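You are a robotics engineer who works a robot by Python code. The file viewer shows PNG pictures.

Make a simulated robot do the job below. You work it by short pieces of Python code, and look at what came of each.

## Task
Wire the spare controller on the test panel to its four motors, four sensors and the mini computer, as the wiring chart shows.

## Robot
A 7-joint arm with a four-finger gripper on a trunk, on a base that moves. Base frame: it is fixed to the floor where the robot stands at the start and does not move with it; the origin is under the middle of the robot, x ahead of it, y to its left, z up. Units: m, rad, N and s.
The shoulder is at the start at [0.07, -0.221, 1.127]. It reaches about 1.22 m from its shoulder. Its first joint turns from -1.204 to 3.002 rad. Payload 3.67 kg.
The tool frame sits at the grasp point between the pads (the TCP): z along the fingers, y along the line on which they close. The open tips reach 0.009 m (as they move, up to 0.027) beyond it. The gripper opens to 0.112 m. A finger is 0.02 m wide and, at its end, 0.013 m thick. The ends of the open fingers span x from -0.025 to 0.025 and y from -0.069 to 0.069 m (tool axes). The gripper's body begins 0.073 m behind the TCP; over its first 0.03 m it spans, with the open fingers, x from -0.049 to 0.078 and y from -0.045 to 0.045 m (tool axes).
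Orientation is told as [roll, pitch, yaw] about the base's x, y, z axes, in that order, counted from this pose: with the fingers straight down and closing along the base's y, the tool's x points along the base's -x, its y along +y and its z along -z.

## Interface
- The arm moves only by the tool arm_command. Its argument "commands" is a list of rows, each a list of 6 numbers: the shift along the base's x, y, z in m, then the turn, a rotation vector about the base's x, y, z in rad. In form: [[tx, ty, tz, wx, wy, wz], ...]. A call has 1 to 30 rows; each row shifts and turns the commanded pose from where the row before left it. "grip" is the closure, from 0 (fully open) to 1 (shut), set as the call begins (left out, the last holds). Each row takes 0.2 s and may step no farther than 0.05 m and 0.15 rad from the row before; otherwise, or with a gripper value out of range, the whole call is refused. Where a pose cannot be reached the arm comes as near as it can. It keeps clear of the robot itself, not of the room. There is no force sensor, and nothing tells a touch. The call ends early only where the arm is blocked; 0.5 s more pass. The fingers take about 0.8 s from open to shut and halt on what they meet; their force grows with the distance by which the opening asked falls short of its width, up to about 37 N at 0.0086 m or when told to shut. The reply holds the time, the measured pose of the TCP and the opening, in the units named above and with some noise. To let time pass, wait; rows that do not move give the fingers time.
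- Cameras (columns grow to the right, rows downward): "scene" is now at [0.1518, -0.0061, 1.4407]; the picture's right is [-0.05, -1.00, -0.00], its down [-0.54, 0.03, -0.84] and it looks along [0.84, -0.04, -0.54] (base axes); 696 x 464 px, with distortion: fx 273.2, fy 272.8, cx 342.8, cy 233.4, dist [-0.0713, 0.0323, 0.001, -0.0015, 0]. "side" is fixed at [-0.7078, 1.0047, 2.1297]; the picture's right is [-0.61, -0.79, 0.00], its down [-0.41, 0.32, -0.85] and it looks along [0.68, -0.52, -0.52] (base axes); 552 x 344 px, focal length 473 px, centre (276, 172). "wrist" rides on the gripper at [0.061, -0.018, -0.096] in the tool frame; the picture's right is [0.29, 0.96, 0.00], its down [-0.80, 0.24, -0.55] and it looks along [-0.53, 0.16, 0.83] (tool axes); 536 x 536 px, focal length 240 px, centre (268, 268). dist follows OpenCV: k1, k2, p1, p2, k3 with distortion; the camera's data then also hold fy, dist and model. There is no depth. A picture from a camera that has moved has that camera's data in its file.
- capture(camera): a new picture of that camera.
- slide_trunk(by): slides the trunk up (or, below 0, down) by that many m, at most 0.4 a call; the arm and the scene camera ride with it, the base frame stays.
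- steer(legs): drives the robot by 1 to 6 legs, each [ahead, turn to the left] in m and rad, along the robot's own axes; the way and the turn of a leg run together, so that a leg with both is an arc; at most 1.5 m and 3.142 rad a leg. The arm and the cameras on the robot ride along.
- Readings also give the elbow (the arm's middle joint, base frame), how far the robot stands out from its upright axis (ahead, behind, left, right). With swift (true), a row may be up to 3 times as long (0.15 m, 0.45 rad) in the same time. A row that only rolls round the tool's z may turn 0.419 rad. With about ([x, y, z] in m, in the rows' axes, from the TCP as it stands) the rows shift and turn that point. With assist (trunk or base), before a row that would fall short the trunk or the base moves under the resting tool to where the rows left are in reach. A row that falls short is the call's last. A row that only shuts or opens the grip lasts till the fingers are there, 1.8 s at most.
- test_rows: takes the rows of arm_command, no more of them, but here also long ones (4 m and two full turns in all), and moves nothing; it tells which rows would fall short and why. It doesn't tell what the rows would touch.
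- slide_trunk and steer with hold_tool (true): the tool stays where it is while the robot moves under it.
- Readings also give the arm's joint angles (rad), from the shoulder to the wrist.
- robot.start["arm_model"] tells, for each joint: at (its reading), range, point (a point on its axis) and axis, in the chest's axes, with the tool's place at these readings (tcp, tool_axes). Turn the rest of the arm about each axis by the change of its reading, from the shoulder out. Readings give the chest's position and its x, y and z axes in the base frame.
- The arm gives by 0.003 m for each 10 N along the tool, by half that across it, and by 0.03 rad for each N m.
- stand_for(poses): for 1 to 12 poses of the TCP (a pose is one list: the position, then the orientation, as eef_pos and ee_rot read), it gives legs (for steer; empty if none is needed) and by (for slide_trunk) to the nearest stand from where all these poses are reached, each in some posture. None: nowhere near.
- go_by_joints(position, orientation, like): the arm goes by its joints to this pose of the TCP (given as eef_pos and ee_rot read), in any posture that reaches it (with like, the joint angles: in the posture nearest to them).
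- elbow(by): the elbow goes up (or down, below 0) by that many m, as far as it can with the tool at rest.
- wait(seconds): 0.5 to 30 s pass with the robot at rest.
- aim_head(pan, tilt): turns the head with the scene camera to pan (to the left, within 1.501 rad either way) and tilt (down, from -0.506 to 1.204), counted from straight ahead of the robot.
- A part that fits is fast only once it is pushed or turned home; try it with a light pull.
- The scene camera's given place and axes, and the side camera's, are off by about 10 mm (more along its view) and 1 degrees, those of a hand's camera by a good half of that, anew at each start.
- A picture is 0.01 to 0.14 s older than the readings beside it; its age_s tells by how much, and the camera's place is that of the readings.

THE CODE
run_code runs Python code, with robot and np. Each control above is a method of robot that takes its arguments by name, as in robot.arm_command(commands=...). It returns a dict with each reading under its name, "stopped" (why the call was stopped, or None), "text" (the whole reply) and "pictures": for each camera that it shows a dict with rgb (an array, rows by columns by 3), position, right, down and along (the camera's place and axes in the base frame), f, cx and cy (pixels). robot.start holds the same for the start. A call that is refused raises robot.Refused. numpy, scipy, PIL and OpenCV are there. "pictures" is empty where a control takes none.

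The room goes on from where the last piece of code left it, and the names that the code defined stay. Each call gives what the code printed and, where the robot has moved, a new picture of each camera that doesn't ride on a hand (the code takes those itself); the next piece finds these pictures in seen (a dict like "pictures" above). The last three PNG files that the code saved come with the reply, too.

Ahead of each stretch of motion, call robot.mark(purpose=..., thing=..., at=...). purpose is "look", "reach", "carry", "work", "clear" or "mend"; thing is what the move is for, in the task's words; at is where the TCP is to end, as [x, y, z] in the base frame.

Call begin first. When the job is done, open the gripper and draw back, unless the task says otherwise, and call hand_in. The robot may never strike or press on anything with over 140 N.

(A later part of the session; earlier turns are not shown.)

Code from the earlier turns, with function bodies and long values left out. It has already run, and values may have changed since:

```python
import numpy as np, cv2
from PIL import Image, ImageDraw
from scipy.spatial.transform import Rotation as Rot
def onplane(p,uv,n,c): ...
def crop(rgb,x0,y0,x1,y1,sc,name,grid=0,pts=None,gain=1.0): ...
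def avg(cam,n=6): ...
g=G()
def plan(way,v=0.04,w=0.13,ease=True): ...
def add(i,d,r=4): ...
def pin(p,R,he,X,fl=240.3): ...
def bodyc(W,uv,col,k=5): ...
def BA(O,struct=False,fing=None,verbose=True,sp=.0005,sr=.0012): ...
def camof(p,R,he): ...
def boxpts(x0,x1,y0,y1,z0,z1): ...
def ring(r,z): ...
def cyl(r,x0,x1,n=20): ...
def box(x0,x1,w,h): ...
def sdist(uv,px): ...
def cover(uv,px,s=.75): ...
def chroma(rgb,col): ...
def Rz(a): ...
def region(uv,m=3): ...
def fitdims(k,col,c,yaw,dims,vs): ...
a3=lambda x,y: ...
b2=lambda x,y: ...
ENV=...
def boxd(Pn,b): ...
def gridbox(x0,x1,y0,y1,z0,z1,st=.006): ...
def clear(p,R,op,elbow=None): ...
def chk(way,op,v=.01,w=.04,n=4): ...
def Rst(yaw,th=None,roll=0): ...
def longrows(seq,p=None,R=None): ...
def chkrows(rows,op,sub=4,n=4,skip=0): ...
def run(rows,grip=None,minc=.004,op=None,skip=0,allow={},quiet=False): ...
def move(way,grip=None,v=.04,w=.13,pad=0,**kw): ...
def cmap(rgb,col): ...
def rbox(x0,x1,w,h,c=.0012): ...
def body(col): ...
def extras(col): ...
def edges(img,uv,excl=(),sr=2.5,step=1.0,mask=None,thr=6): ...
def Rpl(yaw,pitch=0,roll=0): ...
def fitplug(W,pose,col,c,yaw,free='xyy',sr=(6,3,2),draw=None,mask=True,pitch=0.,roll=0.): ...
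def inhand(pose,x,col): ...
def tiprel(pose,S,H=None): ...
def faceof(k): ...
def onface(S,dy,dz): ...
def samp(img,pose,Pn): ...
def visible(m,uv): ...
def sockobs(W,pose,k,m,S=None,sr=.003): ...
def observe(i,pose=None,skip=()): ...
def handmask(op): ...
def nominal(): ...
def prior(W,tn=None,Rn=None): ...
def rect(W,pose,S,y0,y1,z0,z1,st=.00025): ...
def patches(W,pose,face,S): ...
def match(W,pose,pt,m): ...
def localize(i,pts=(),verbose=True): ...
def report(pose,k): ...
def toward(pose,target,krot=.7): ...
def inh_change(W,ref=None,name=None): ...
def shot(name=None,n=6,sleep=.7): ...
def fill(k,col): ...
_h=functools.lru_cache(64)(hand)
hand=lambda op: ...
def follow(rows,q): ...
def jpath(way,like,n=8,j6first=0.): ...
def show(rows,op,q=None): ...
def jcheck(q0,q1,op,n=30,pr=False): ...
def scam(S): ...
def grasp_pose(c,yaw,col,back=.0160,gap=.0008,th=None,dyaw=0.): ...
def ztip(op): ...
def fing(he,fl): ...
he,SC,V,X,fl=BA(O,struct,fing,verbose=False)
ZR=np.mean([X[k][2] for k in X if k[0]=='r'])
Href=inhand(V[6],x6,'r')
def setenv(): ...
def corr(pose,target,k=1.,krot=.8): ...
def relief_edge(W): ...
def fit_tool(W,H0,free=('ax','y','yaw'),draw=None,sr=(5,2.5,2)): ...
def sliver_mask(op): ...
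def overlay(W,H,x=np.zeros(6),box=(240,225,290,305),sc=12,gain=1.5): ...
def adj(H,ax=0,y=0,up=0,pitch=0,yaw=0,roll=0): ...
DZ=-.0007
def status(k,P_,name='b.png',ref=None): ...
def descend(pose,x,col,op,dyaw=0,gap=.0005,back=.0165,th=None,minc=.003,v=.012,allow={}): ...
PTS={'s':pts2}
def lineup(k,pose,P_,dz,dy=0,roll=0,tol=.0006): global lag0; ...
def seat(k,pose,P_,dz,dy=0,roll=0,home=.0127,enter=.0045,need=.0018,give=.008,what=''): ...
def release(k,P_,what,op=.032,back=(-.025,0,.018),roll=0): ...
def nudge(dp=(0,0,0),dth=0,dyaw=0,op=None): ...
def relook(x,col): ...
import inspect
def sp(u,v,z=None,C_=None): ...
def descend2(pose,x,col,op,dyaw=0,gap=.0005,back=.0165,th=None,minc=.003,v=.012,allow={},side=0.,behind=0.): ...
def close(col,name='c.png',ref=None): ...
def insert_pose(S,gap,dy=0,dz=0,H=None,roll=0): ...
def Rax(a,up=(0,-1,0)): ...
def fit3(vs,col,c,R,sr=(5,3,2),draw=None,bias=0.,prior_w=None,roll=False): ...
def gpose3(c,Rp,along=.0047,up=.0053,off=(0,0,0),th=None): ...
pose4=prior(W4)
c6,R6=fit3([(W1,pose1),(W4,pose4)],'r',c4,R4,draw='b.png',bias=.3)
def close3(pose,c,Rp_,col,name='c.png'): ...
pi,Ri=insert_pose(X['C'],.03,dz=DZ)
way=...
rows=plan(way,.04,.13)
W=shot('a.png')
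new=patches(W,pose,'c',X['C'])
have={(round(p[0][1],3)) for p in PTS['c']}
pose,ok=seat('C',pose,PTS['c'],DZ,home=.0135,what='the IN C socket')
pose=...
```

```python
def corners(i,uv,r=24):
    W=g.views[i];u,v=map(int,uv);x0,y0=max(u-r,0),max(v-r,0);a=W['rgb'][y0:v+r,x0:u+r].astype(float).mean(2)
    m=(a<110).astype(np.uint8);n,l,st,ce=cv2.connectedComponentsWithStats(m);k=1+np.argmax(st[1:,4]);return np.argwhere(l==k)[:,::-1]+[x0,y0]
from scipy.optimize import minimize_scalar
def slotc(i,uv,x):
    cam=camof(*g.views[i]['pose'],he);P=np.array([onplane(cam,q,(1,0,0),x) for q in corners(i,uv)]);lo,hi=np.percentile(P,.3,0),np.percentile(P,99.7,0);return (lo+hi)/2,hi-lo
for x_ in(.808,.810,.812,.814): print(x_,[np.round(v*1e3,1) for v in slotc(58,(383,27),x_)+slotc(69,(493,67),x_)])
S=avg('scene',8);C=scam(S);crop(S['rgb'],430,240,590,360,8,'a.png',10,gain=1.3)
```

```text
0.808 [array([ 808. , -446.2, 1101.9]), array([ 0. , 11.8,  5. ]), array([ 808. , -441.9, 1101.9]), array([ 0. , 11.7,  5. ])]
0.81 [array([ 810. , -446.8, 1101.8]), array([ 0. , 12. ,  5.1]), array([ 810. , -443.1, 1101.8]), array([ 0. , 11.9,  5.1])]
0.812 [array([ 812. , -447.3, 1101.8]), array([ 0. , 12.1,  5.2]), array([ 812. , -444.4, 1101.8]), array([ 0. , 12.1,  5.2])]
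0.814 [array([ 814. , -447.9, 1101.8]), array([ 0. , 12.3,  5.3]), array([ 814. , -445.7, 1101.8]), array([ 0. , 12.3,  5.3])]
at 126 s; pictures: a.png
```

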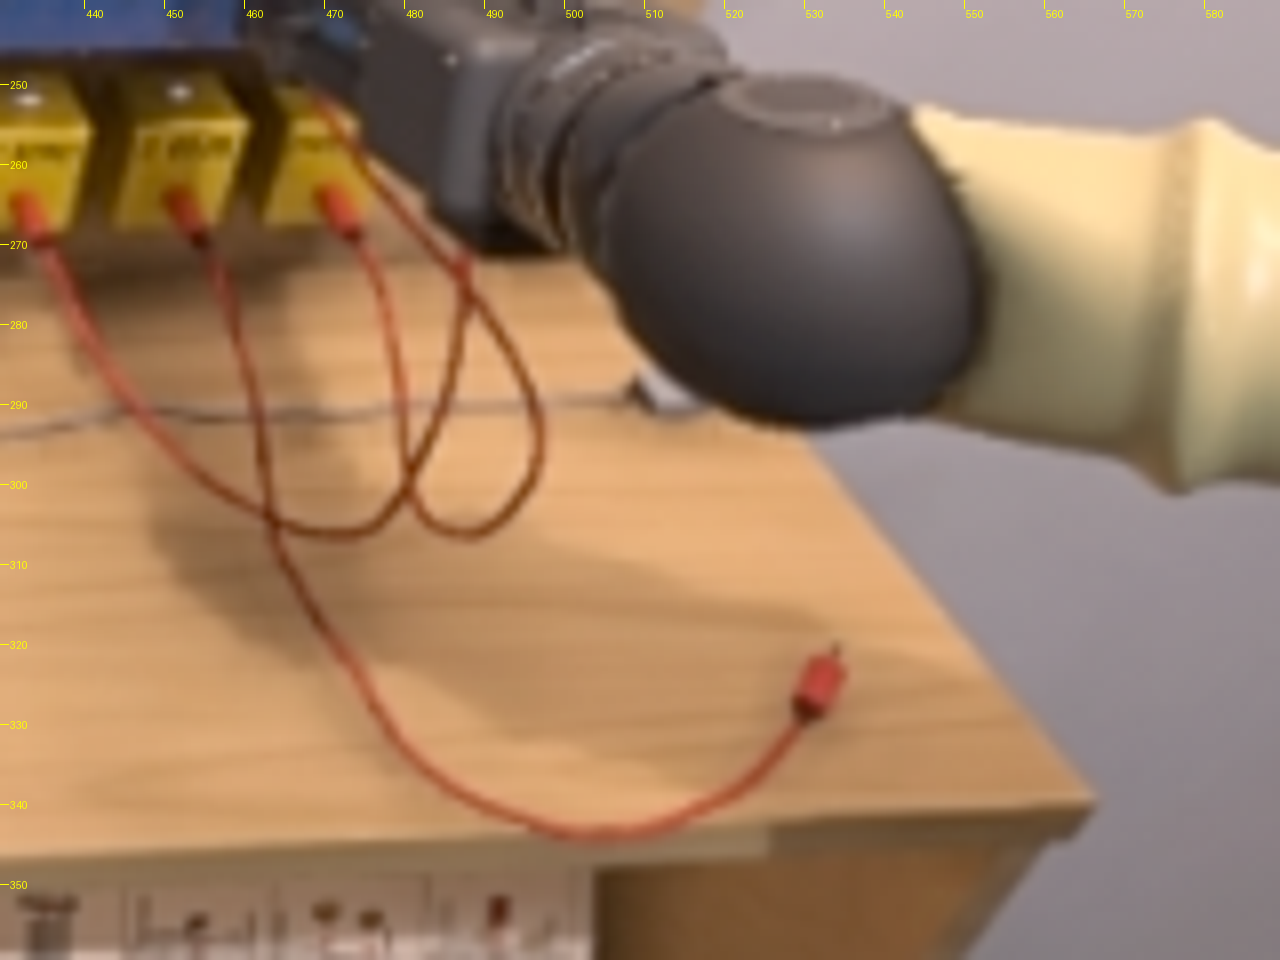

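```python
X['PC']=np.array([.820,-.4495,1.1018]);ENV['pc']=(.8195,.87,-.515,-.39,1.073,1.15)
ENV['loops']=(.675,.80,-.48,-.33,.80,.962)
def pregrasp(c,yaw,col,via,op,thing,dyaw=0,th=None,h=.024,b=.006,v=.04,w=.13,allow={},minc=.004,dry=False,sr=(8,4,2)):
    pg,Rg=grasp_pose(c,yaw,col,back=.0165,gap=.0005,dyaw=dyaw,th=th)
    rows=plan(via+[(pg+Rz(yaw)@[-b,0,h],Rg)],v,w)
    print('at grasp',[(round(d*1e3,1),a,b_) for d,a,b_ in clear(pg,Rg,op)[:5]])
    if dry: show(rows,max(op,g.last['opening']),np.array(g.last['joint angles']));return
    robot.mark(purpose='reach',thing=thing,at=pg.tolist())
    r=run(rows,grip=1-op/.112,allow=allow,minc=minc)
    W=shot('a.png');pose=prior(W)
    x,inf=fitplug(W,pose,col,c,yaw,'xyy',sr=sr,draw='b.png');print(x[:3],np.degrees(x[3]).round(1),inf);return pose,x
c=sp(531.7,324);yaw=np.radians(-47)
via=[(g.p+[-.08,-.015,.0],Rst(-5)),(np.array([.615,-.48,.95]),Rst(-28))]
pregrasp(c,yaw,'r',via,.024,'',dry=True)
```

```text
at grasp [(np.float64(0.4), 'finger', 'table'), (np.float64(11.7), 'knuckle', 'table'), (np.float64(17.3), 'box', 'table'), (np.float64(21.0), 'finger', 'cab'), (np.float64(25.1), 'palm', 'table')]
10 every row is in reach [(('finger', 'loops'), 14, 5), (('finger', 'plugC'), 18, 1), (('finger', 'plugD'), 22, 1)]
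[[2.37 1.3  0.6  2.29 0.17 0.88 1.7  0.  ]
 [2.42 1.48 0.56 2.46 0.16 1.16 1.62 0.  ]
 [2.28 1.46 0.48 2.43 0.02 1.45 1.86 0.  ]
 [2.07 1.29 0.49 2.29 0.07 1.63 2.15 0.  ]]
at 126 s; pictures: scene, side
```

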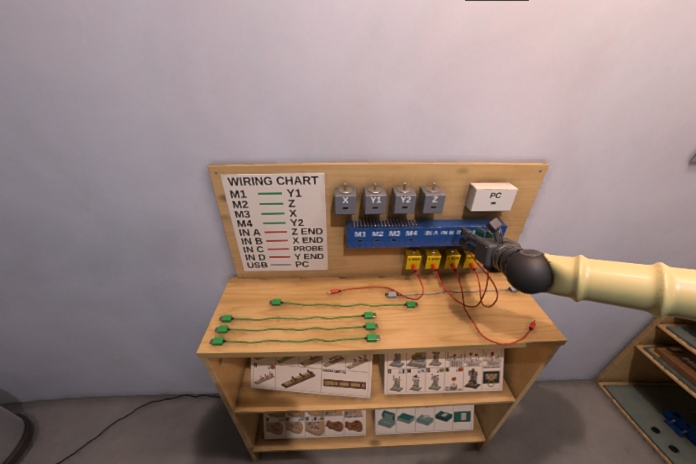

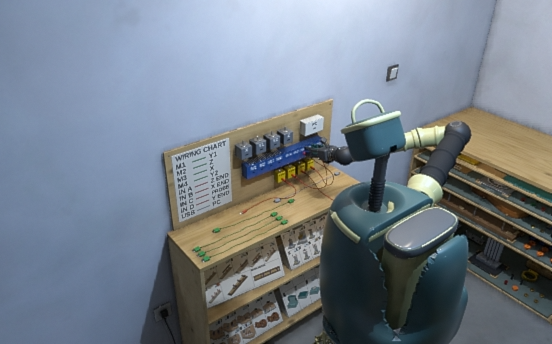

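```python
pose,x=pregrasp(c,yaw,'r',via,.024,'free plug of the Z END lead')
```

```text
at grasp [(np.float64(0.4), 'finger', 'table'), (np.float64(11.7), 'knuckle', 'table'), (np.float64(17.3), 'box', 'table'), (np.float64(21.0), 'finger', 'cab'), (np.float64(25.1), 'palm', 'table')]
clear [('finger/loops', 13.9, 5), ('finger/plugC', 18.0, 1), ('finger/plugD', 21.6, 1)] rows 10
t 129.0 pos [ 0.6145 -0.5461  0.8564] err [-1.7 -1.6 -0.1] rot [-0.15  1.05  1.03] open 0.0236 ('q', [2.108, 1.29, 0.447, 2.293, 0.075, 1.616, 2.143], 'el', [0.2274, -0.7178, 1.1778], 'ch', [0.0002, -0.0009, 1.1277])
view 70 nu 1 diff [10.6, 1.5, 2.0, 8.8]
[ 0.63104702 -0.56328264  0.80633146] -47.7 {'n': 40, 'rms': 0.10242009041805832, 'bias': -0.00721768601673034, 'uv': array([254.05225526, 278.40907529])}
at 129 s; pictures: scene, side, a.png, b.png
```

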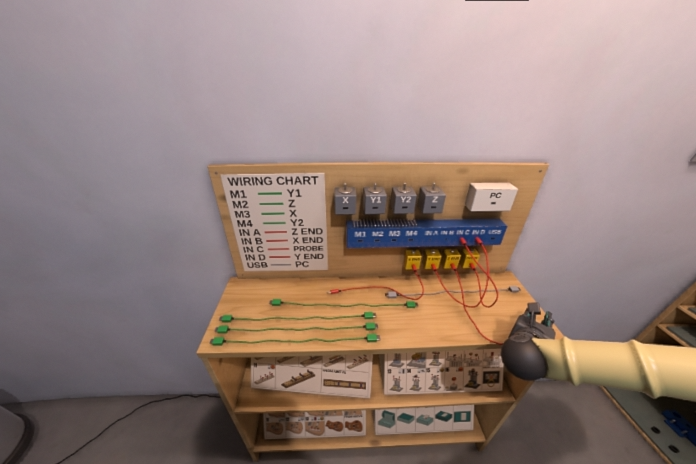

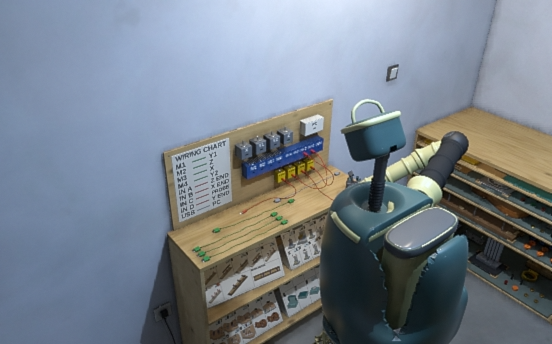

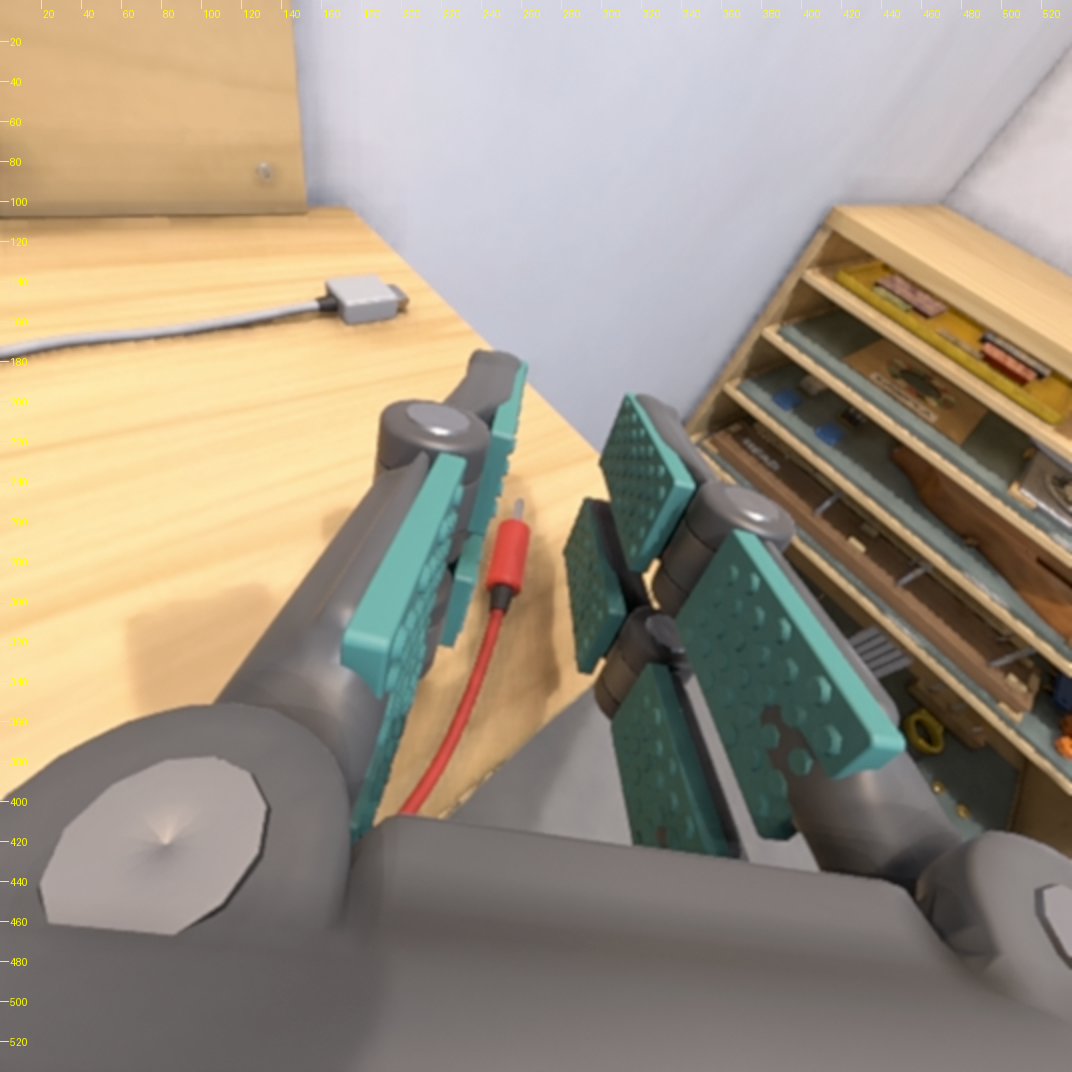

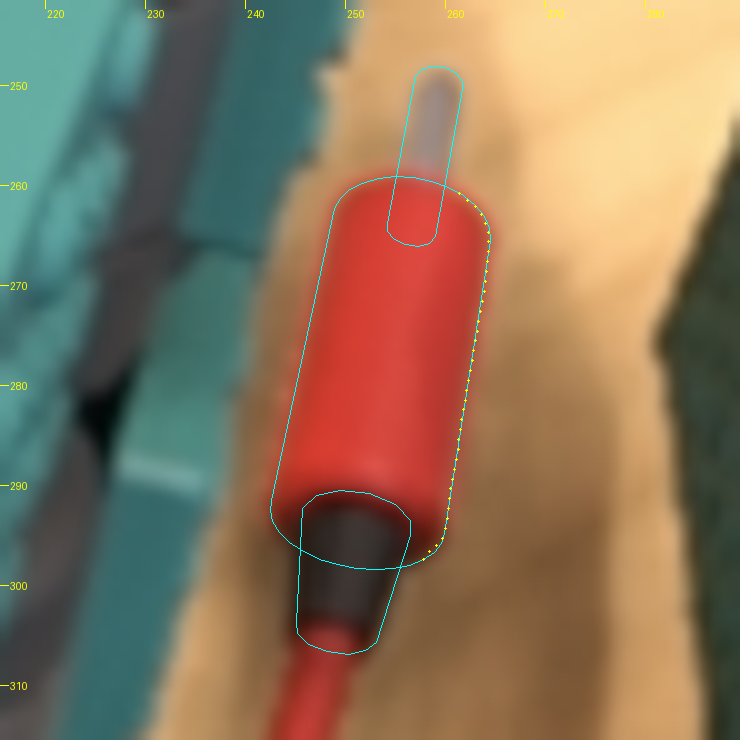

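```python
pose,xg,d,dy_=descend2(pose,x,'r',.024,back=.0168)
```

```text
clear [('finger/table', 1.2, 3), ('knuckle/table', 12.1, 3), ('box/table', 17.7, 3)] rows 3
t 130.0 pos [ 0.6163 -0.5469  0.8335] err [-1.6 -1.4  0.1] rot [-0.39  0.93  0.81] open 0.0236 ('q', [2.037, 1.243, 0.459, 2.262, 0.07, 1.641, 2.225], 'el', [0.2494, -0.7082, 1.1797], 'ch', [0.0003, -0.001, 1.1278])
view 71 nu 1 diff [10.0, 5.1, 11.0, 5.2]
pose-target [0.5 0.7 0.3] [-0.18  0.14  0.19]
centre from apex (along, side, up) mm [ 4.07 -0.04  4.98] dyaw -0.3 free z 1.93 n 47 rms 0.18
at 130 s; pictures: scene, side, b.png
```

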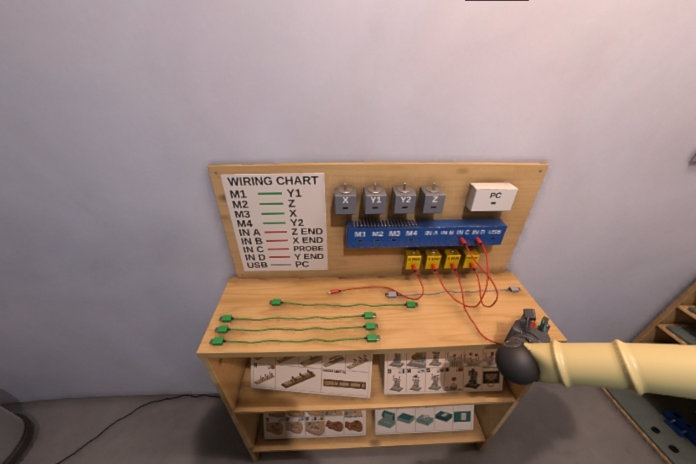

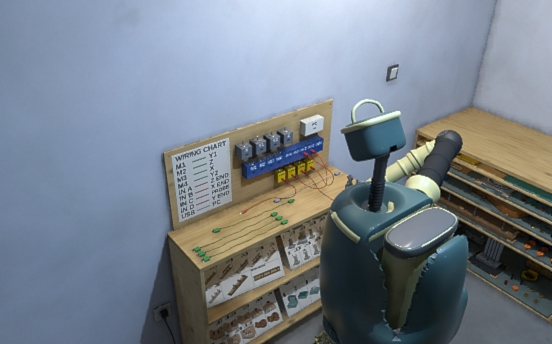

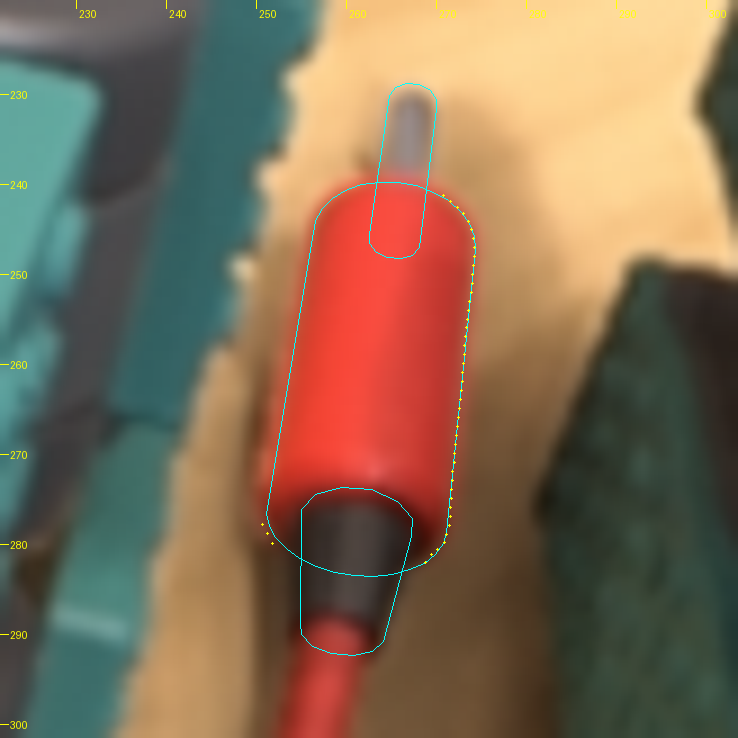

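```python
close('r')
g.pitch=-.7
pi,Ri=insert_pose(X['A'],.025,dz=DZ)
way=[(g.p+[0,.004,.04],g.R),(np.array([.63,-.47,.975]),Rst(-28)),(np.array([.675,-.34,1.02]),Rst(-6)),(pi,Ri)]
rows=plan(way,.035,.12);show(rows,.012,np.array(g.last['joint angles']))
```

```text
t 130.6 pos [ 0.6158 -0.5469  0.8333] err [-2.1 -1.4 -0.1] rot [-0.31  1.01  0.81] open 0.0122 
view 72 nu 1 diff [3.5, 0.9, 6.9, 2.3]
dz of second reading -0.2 H vs ref [-0.88  0.   -0.47]
13 every row is in reach [(('finger', 'table'), 7, 1), (('finger', 'loops'), 12, 8), (('knuckle', 'table'), 17, 1)]
[[2.07 1.26 0.47 2.28 0.09 1.66 2.21 0.  ]
 [2.3  1.42 0.48 2.41 0.08 1.49 1.88 0.  ]
 [2.38 1.39 0.54 2.47 0.14 1.31 1.76 0.  ]
 [2.34 1.23 0.6  2.45 0.16 1.14 1.81 0.  ]
 [2.22 1.06 0.67 2.31 0.11 1.04 1.91 0.  ]]
at 131 s; pictures: scene, side, c.png
```

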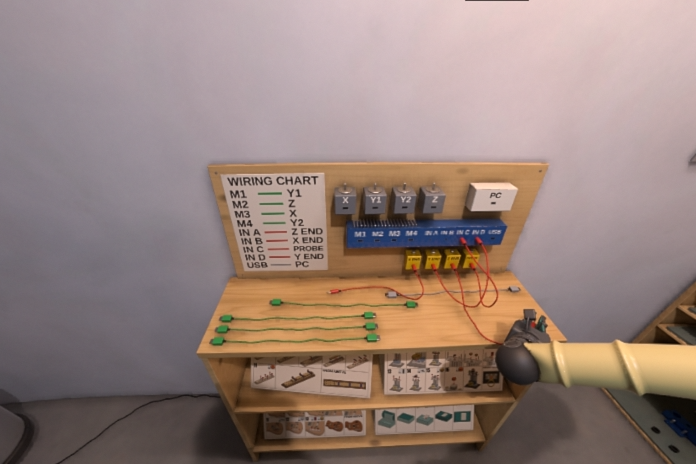

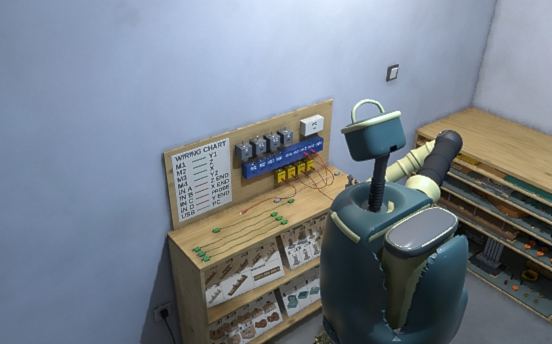

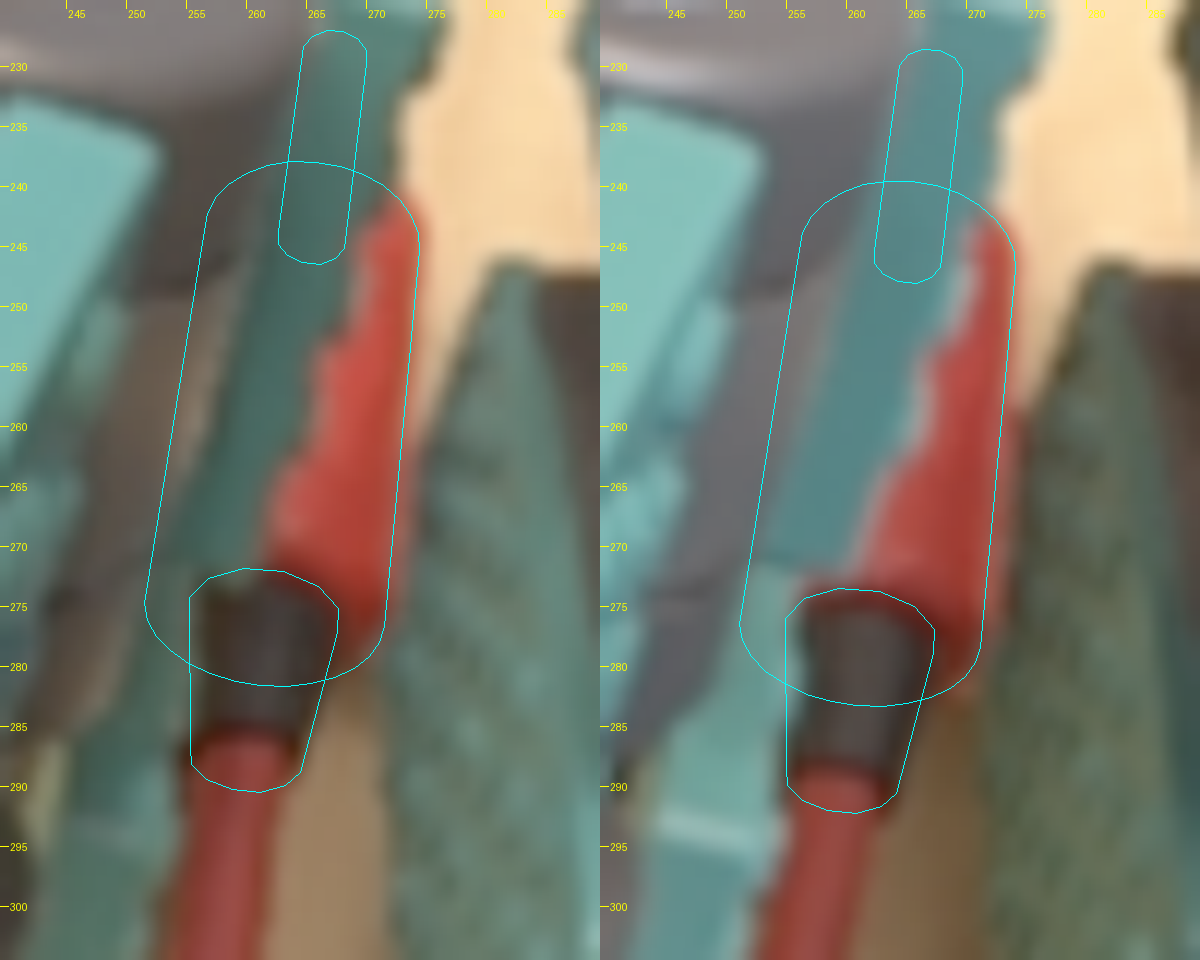

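```python
g.H=adj(g.H,ax=-.2,up=-.2)
robot.mark(purpose='carry',thing='plug of the Z END lead to IN A',at=insert_pose(X['A'],.003)[0].tolist())
r=run(rows)
W=shot('a.png');pose=localize(len(g.views)-1,PTS['c']+PTS['s']);report(pose,'A')
Image.fromarray(np.hstack([overlay(g.ref,g.H),overlay(W,g.H)])).save('b.png')
```

```text
clear [('finger/table', 6.5, 1), ('finger/loops', 12.1, 8), ('knuckle/table', 17.4, 1)] rows 13
t 133.7 pos [ 0.7465 -0.2904  1.0055] err [-1.1 -1.2 -1.5] rot [-0.65  0.27  0.67] open 0.0122 ('q', [2.243, 1.045, 0.641, 2.309, 0.105, 1.028, 1.918], 'el', [0.3066, -0.6622, 1.28], 'ch', [0.0002, -0.0009, 1.1279])
view 73 nu 1 diff [4.1, 1.1, 2.5, 1.7]
loc ['M3', 'M4', 'USB'] 8 patches; shift [-0.6  -0.74 -0.22] [ 0.02 -0.02  0.11] rms px 0.09
tip vs A mm [-27.1   -1.25  -2.97] deg [-0.58 -0.42  0.79]
at 134 s; pictures: scene, side, a.png, b.png
```

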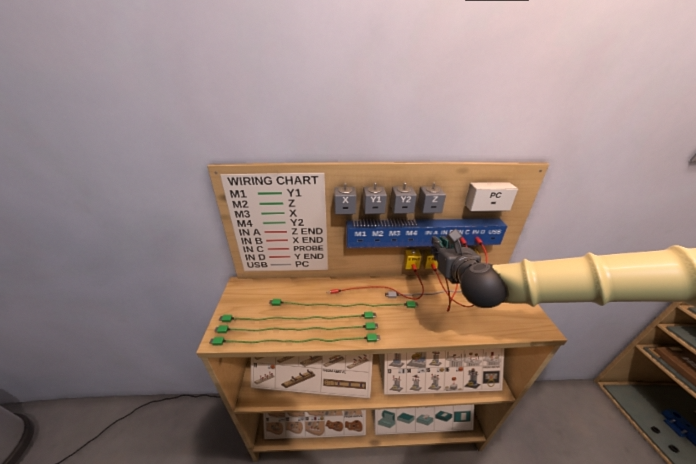

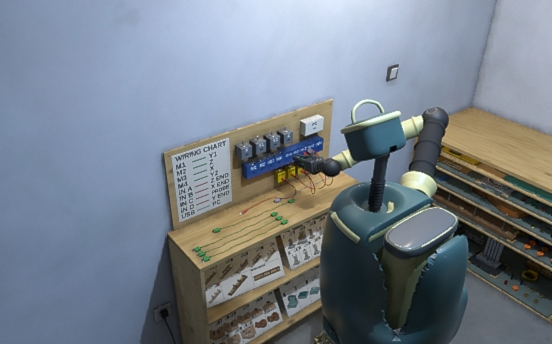

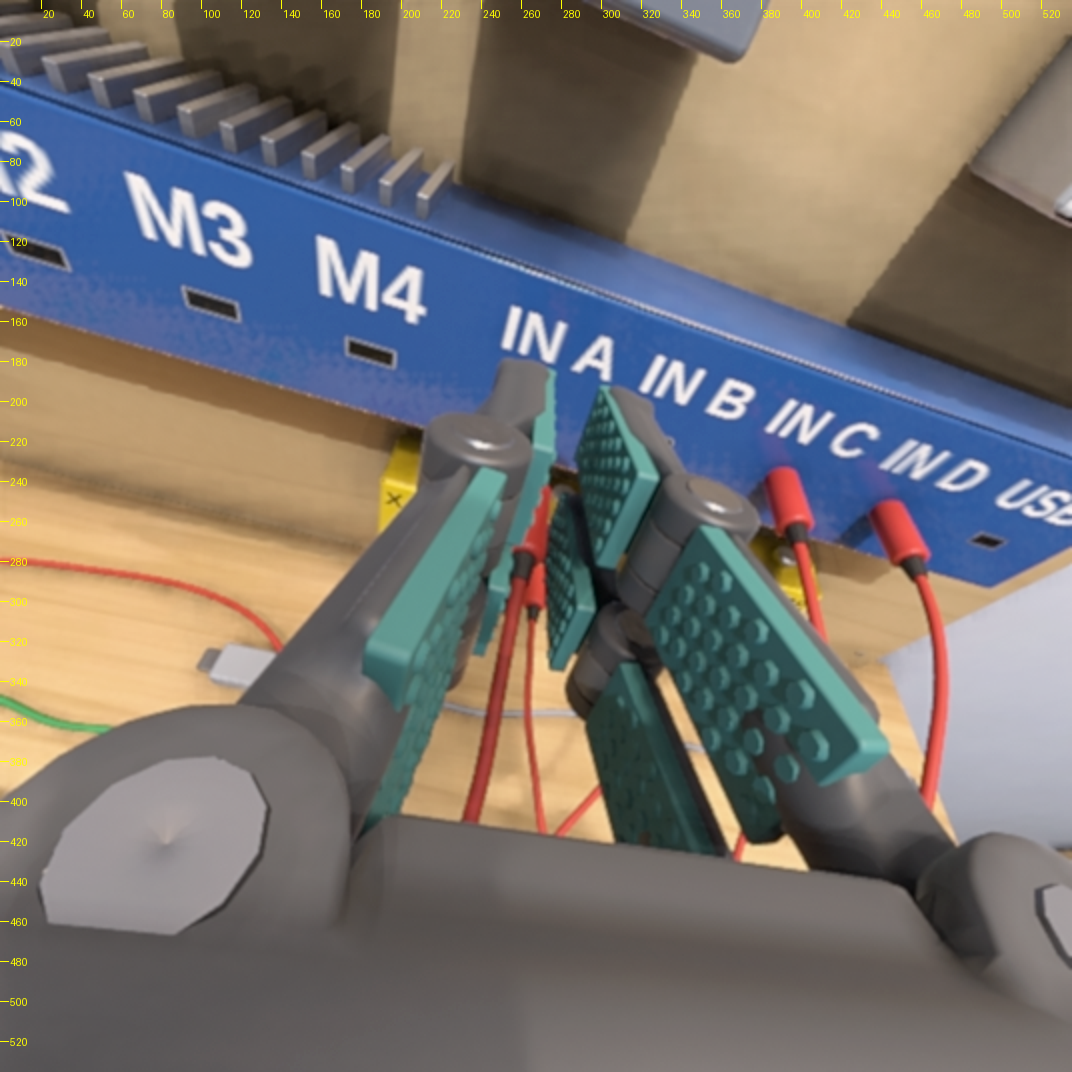

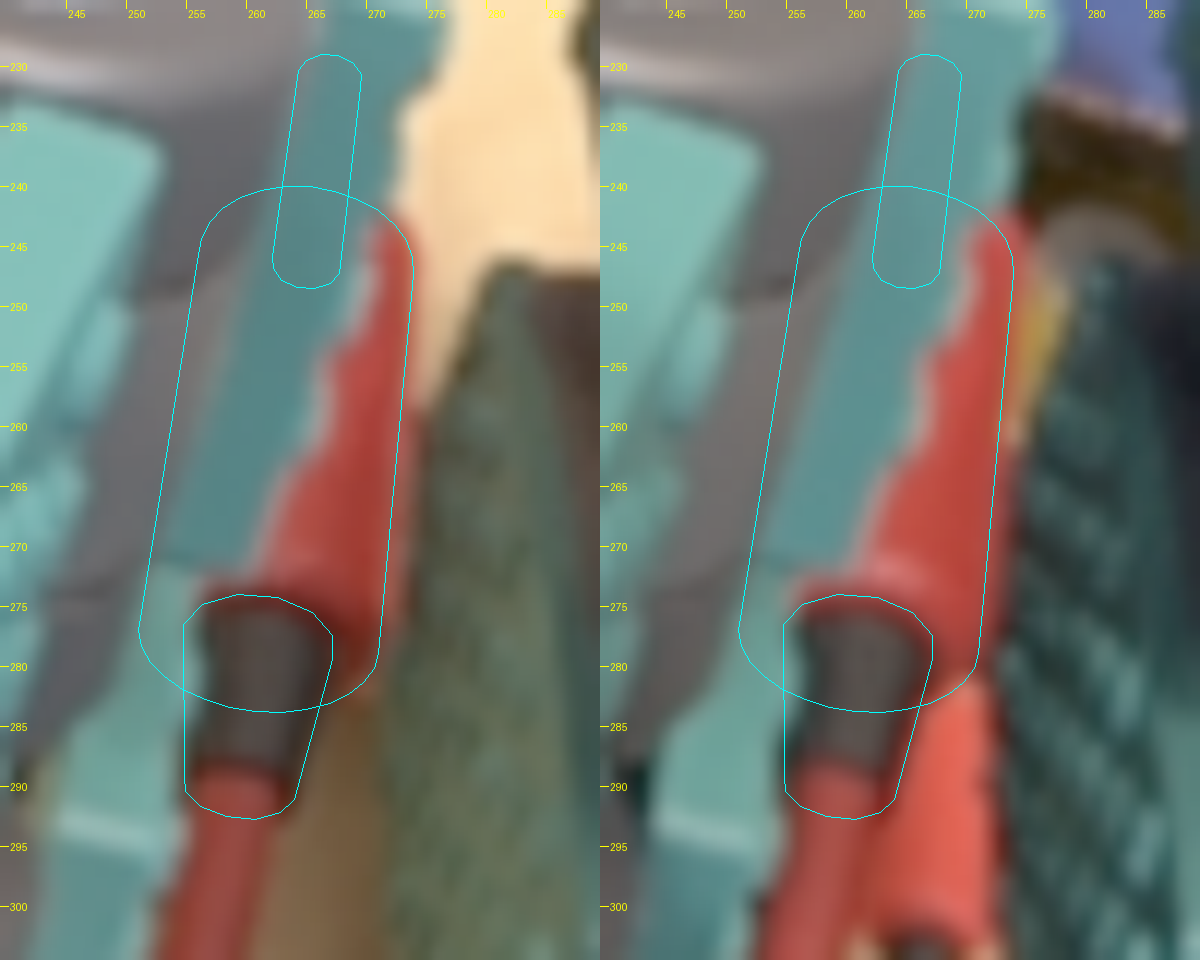

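```python
def addp(W,pose,f,S):
    new=patches(W,pose,f,S);have={(round(p[0][1],3)) for p in PTS.get(f,[])};PTS[f]=PTS.get(f,[])+[p for p in new if round(p[0][1],3) not in have];print(f,len(PTS[f]))
addp(W,pose,'c',X['C'])
pose=lineup('A',pose,PTS['c'],DZ)
pose,ok=seat('A',pose,PTS['c'],DZ,home=.0135,what='the IN A socket');print(ok)
if ok: pose=release('A',PTS['c'],'IN A')
```

```text
c 14
t 135.0 pos [ 0.7711 -0.2875  1.0079] err [-0.5  0.2 -1.2] rot [-1.04  0.59  0.59] open 0.0122 
view 74 nu 1 diff [7.3, 1.7, 2.8, 1.5]
loc ['M3', 'M4', 'USB'] 9 patches; shift [-0.71 -0.69  0.46] [-0.01 -0.04  0.22] rms px 0.11
tip vs A mm [-3.32  0.65  0.63] deg [-0.53 -0.44  0.23]
t 135.5 pos [ 0.7699 -0.2885  1.0066] err [-2.  -0.1 -1. ] rot [-0.86  0.72  0.9 ] open 0.0122 
view 75 nu 1 diff [1.5, 7.2, 0.8, 2.3]
loc ['M3', 'M4', 'USB'] 9 patches; shift [-1.1  -0.38  0.59] [ 0.   -0.04  0.17] rms px 0.11
tip vs A mm [-4.14  0.3  -1.04] deg [-0.02 -0.47  0.23]
t 136.5 pos [ 0.7761 -0.2886  1.0079] err [-4.4  0.1 -0. ] rot [-0.78  0.72  1.12] open 0.0122 
view 76 nu 1 diff [5.1, 1.7, 2.7, 1.4]
loc ['M3', 'M4', 'USB'] 9 patches; shift [-0.23 -0.23  0.36] [ 0.11 -0.07  0.1 ] rms px 0.14
tip vs A mm [ 2.94  0.04 -0.37] deg [ 0.07 -0.37  0.46]
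give [ 1.5  0.2 -0.4]
t 137.8 pos [ 0.7879 -0.2893  1.0081] err [-9.6 -0.5  0.2] rot [-0.79  1.47  1.13] open 0.0122 
view 77 nu 1 diff [5.1, 0.8, 2.5, 1.6]
loc ['M3'] 6 patches; shift [-0.88 -0.72  0.08] [ 0.04 -0.01 -0.06] rms px 0.05
tip vs A mm [13.03  0.07 -0.45] deg [-0.02  0.44  0.29]
give [ 8.  -0.1 -1. ]
t 138.6 pos [ 0.7868 -0.2893  1.0084] err [-0.1 -0.5  0.5] rot [-0.91  0.61  0.91] open 0.0122 
view 78 nu 1 diff [7.9, 5.5, 2.8, 6.7]
loc ['M3'] 6 patches; shift [-0.41 -0.33  0.36] [ 0.02 -0.01 -0.02] rms px 0.04
tip vs A mm [13.    0.03 -0.31] deg [-0.11 -0.44  0.1 ]
give [-2.1 -0.2 -0.4]
True
t 140.2 pos [ 0.7586 -0.2908  1.0247] err [-3.3 -2.  -1.2] rot [-0.88  0.49  0.91] open 0.0315 
view 79 nu 1 diff [1.0, 6.7, 1.0, 10.3]
loc ['M3', 'USB'] 7 patches; shift [0.01 0.27 0.36] [-0.04 -0.03  0.13] rms px 0.09
SEAT A [-12.46  -0.16   0.  ] 70 0.6
at 140 s; pictures: scene, side, b.png, a.png, c.png
```

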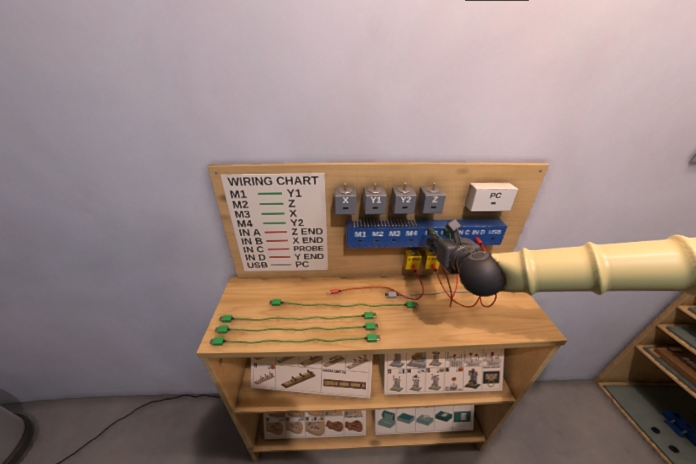

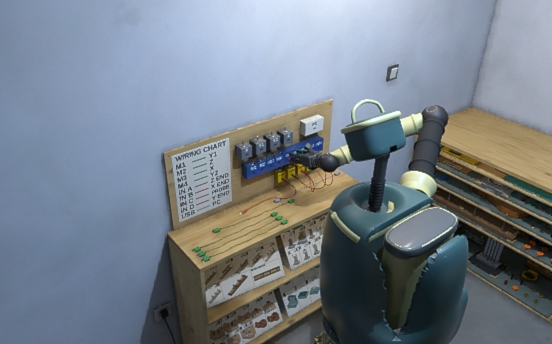

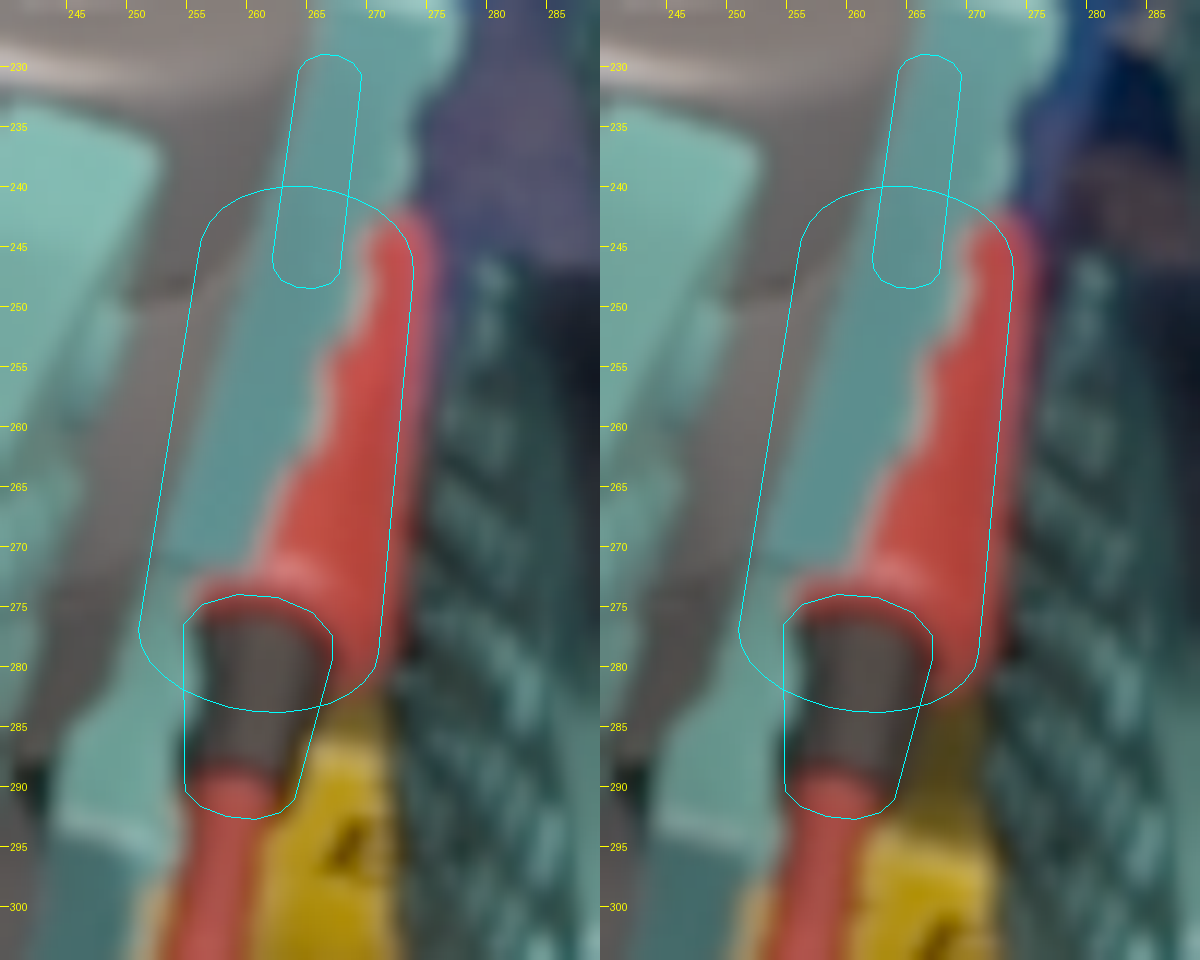

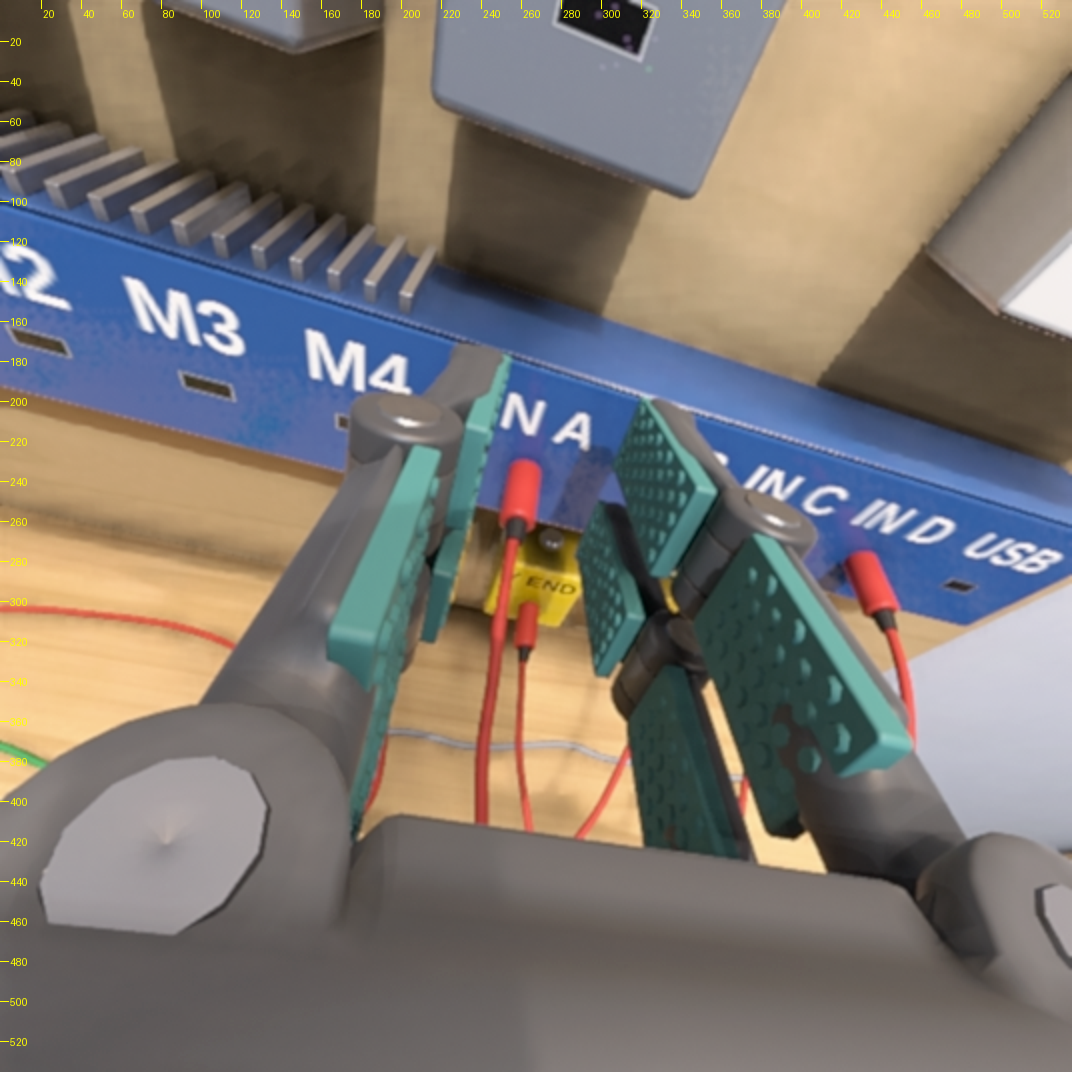

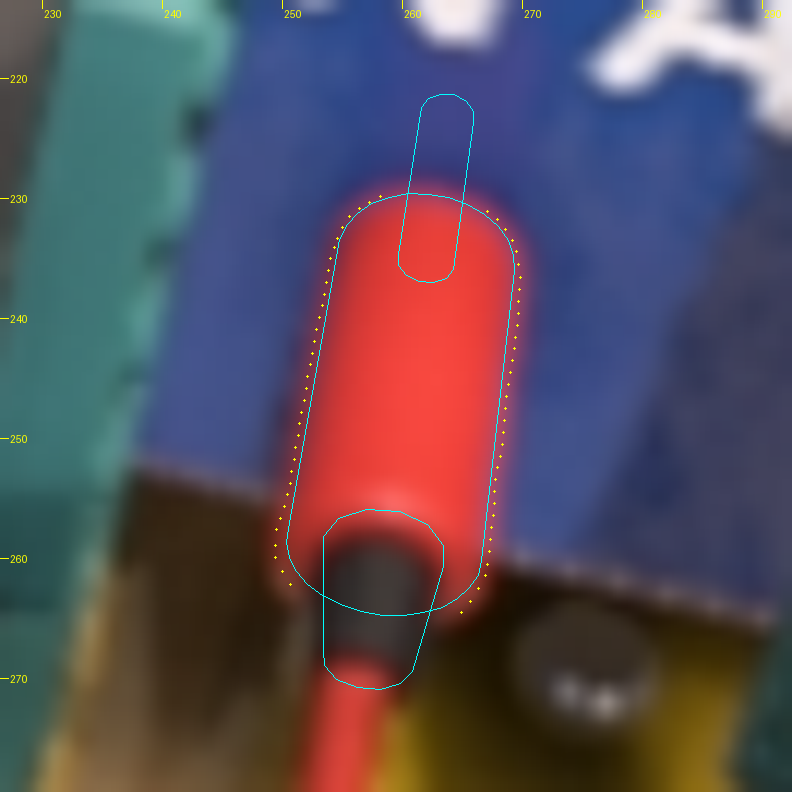

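```python
W48=g.views[48];p48=prior(W48)
c=onplane(camof(*p48,he),(287.5,148),(0,0,1),ZR);x,inf=fitplug(W48,p48,'r',c,np.radians(100),'xyy',sr=(3,2,2),draw='b.png');print(x[:3],np.degrees(x[3]),inf)
S=avg('scene',8);C=scam(S);crop(S['rgb'],310,230,510,330,7,'a.png',10,gain=1.3);print(sp(334,290.7))
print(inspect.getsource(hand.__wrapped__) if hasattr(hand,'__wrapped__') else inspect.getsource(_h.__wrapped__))
```

```text
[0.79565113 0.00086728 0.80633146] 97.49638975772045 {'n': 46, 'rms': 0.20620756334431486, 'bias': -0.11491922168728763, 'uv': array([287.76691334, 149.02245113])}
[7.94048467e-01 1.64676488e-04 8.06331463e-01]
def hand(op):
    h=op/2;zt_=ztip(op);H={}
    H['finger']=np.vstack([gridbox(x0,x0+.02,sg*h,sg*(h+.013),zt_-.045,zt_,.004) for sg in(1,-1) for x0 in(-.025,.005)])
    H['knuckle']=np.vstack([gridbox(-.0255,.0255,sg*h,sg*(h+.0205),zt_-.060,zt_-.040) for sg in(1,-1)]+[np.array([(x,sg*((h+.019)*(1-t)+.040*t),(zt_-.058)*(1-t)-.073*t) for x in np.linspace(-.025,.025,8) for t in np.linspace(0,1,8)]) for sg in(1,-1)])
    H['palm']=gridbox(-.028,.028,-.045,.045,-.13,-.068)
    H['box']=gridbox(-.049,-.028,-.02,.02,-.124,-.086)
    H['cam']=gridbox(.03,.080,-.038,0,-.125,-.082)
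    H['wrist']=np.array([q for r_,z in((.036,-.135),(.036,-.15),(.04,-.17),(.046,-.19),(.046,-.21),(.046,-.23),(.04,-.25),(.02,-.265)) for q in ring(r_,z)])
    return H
at 140 s; pictures: b.png, a.png
```

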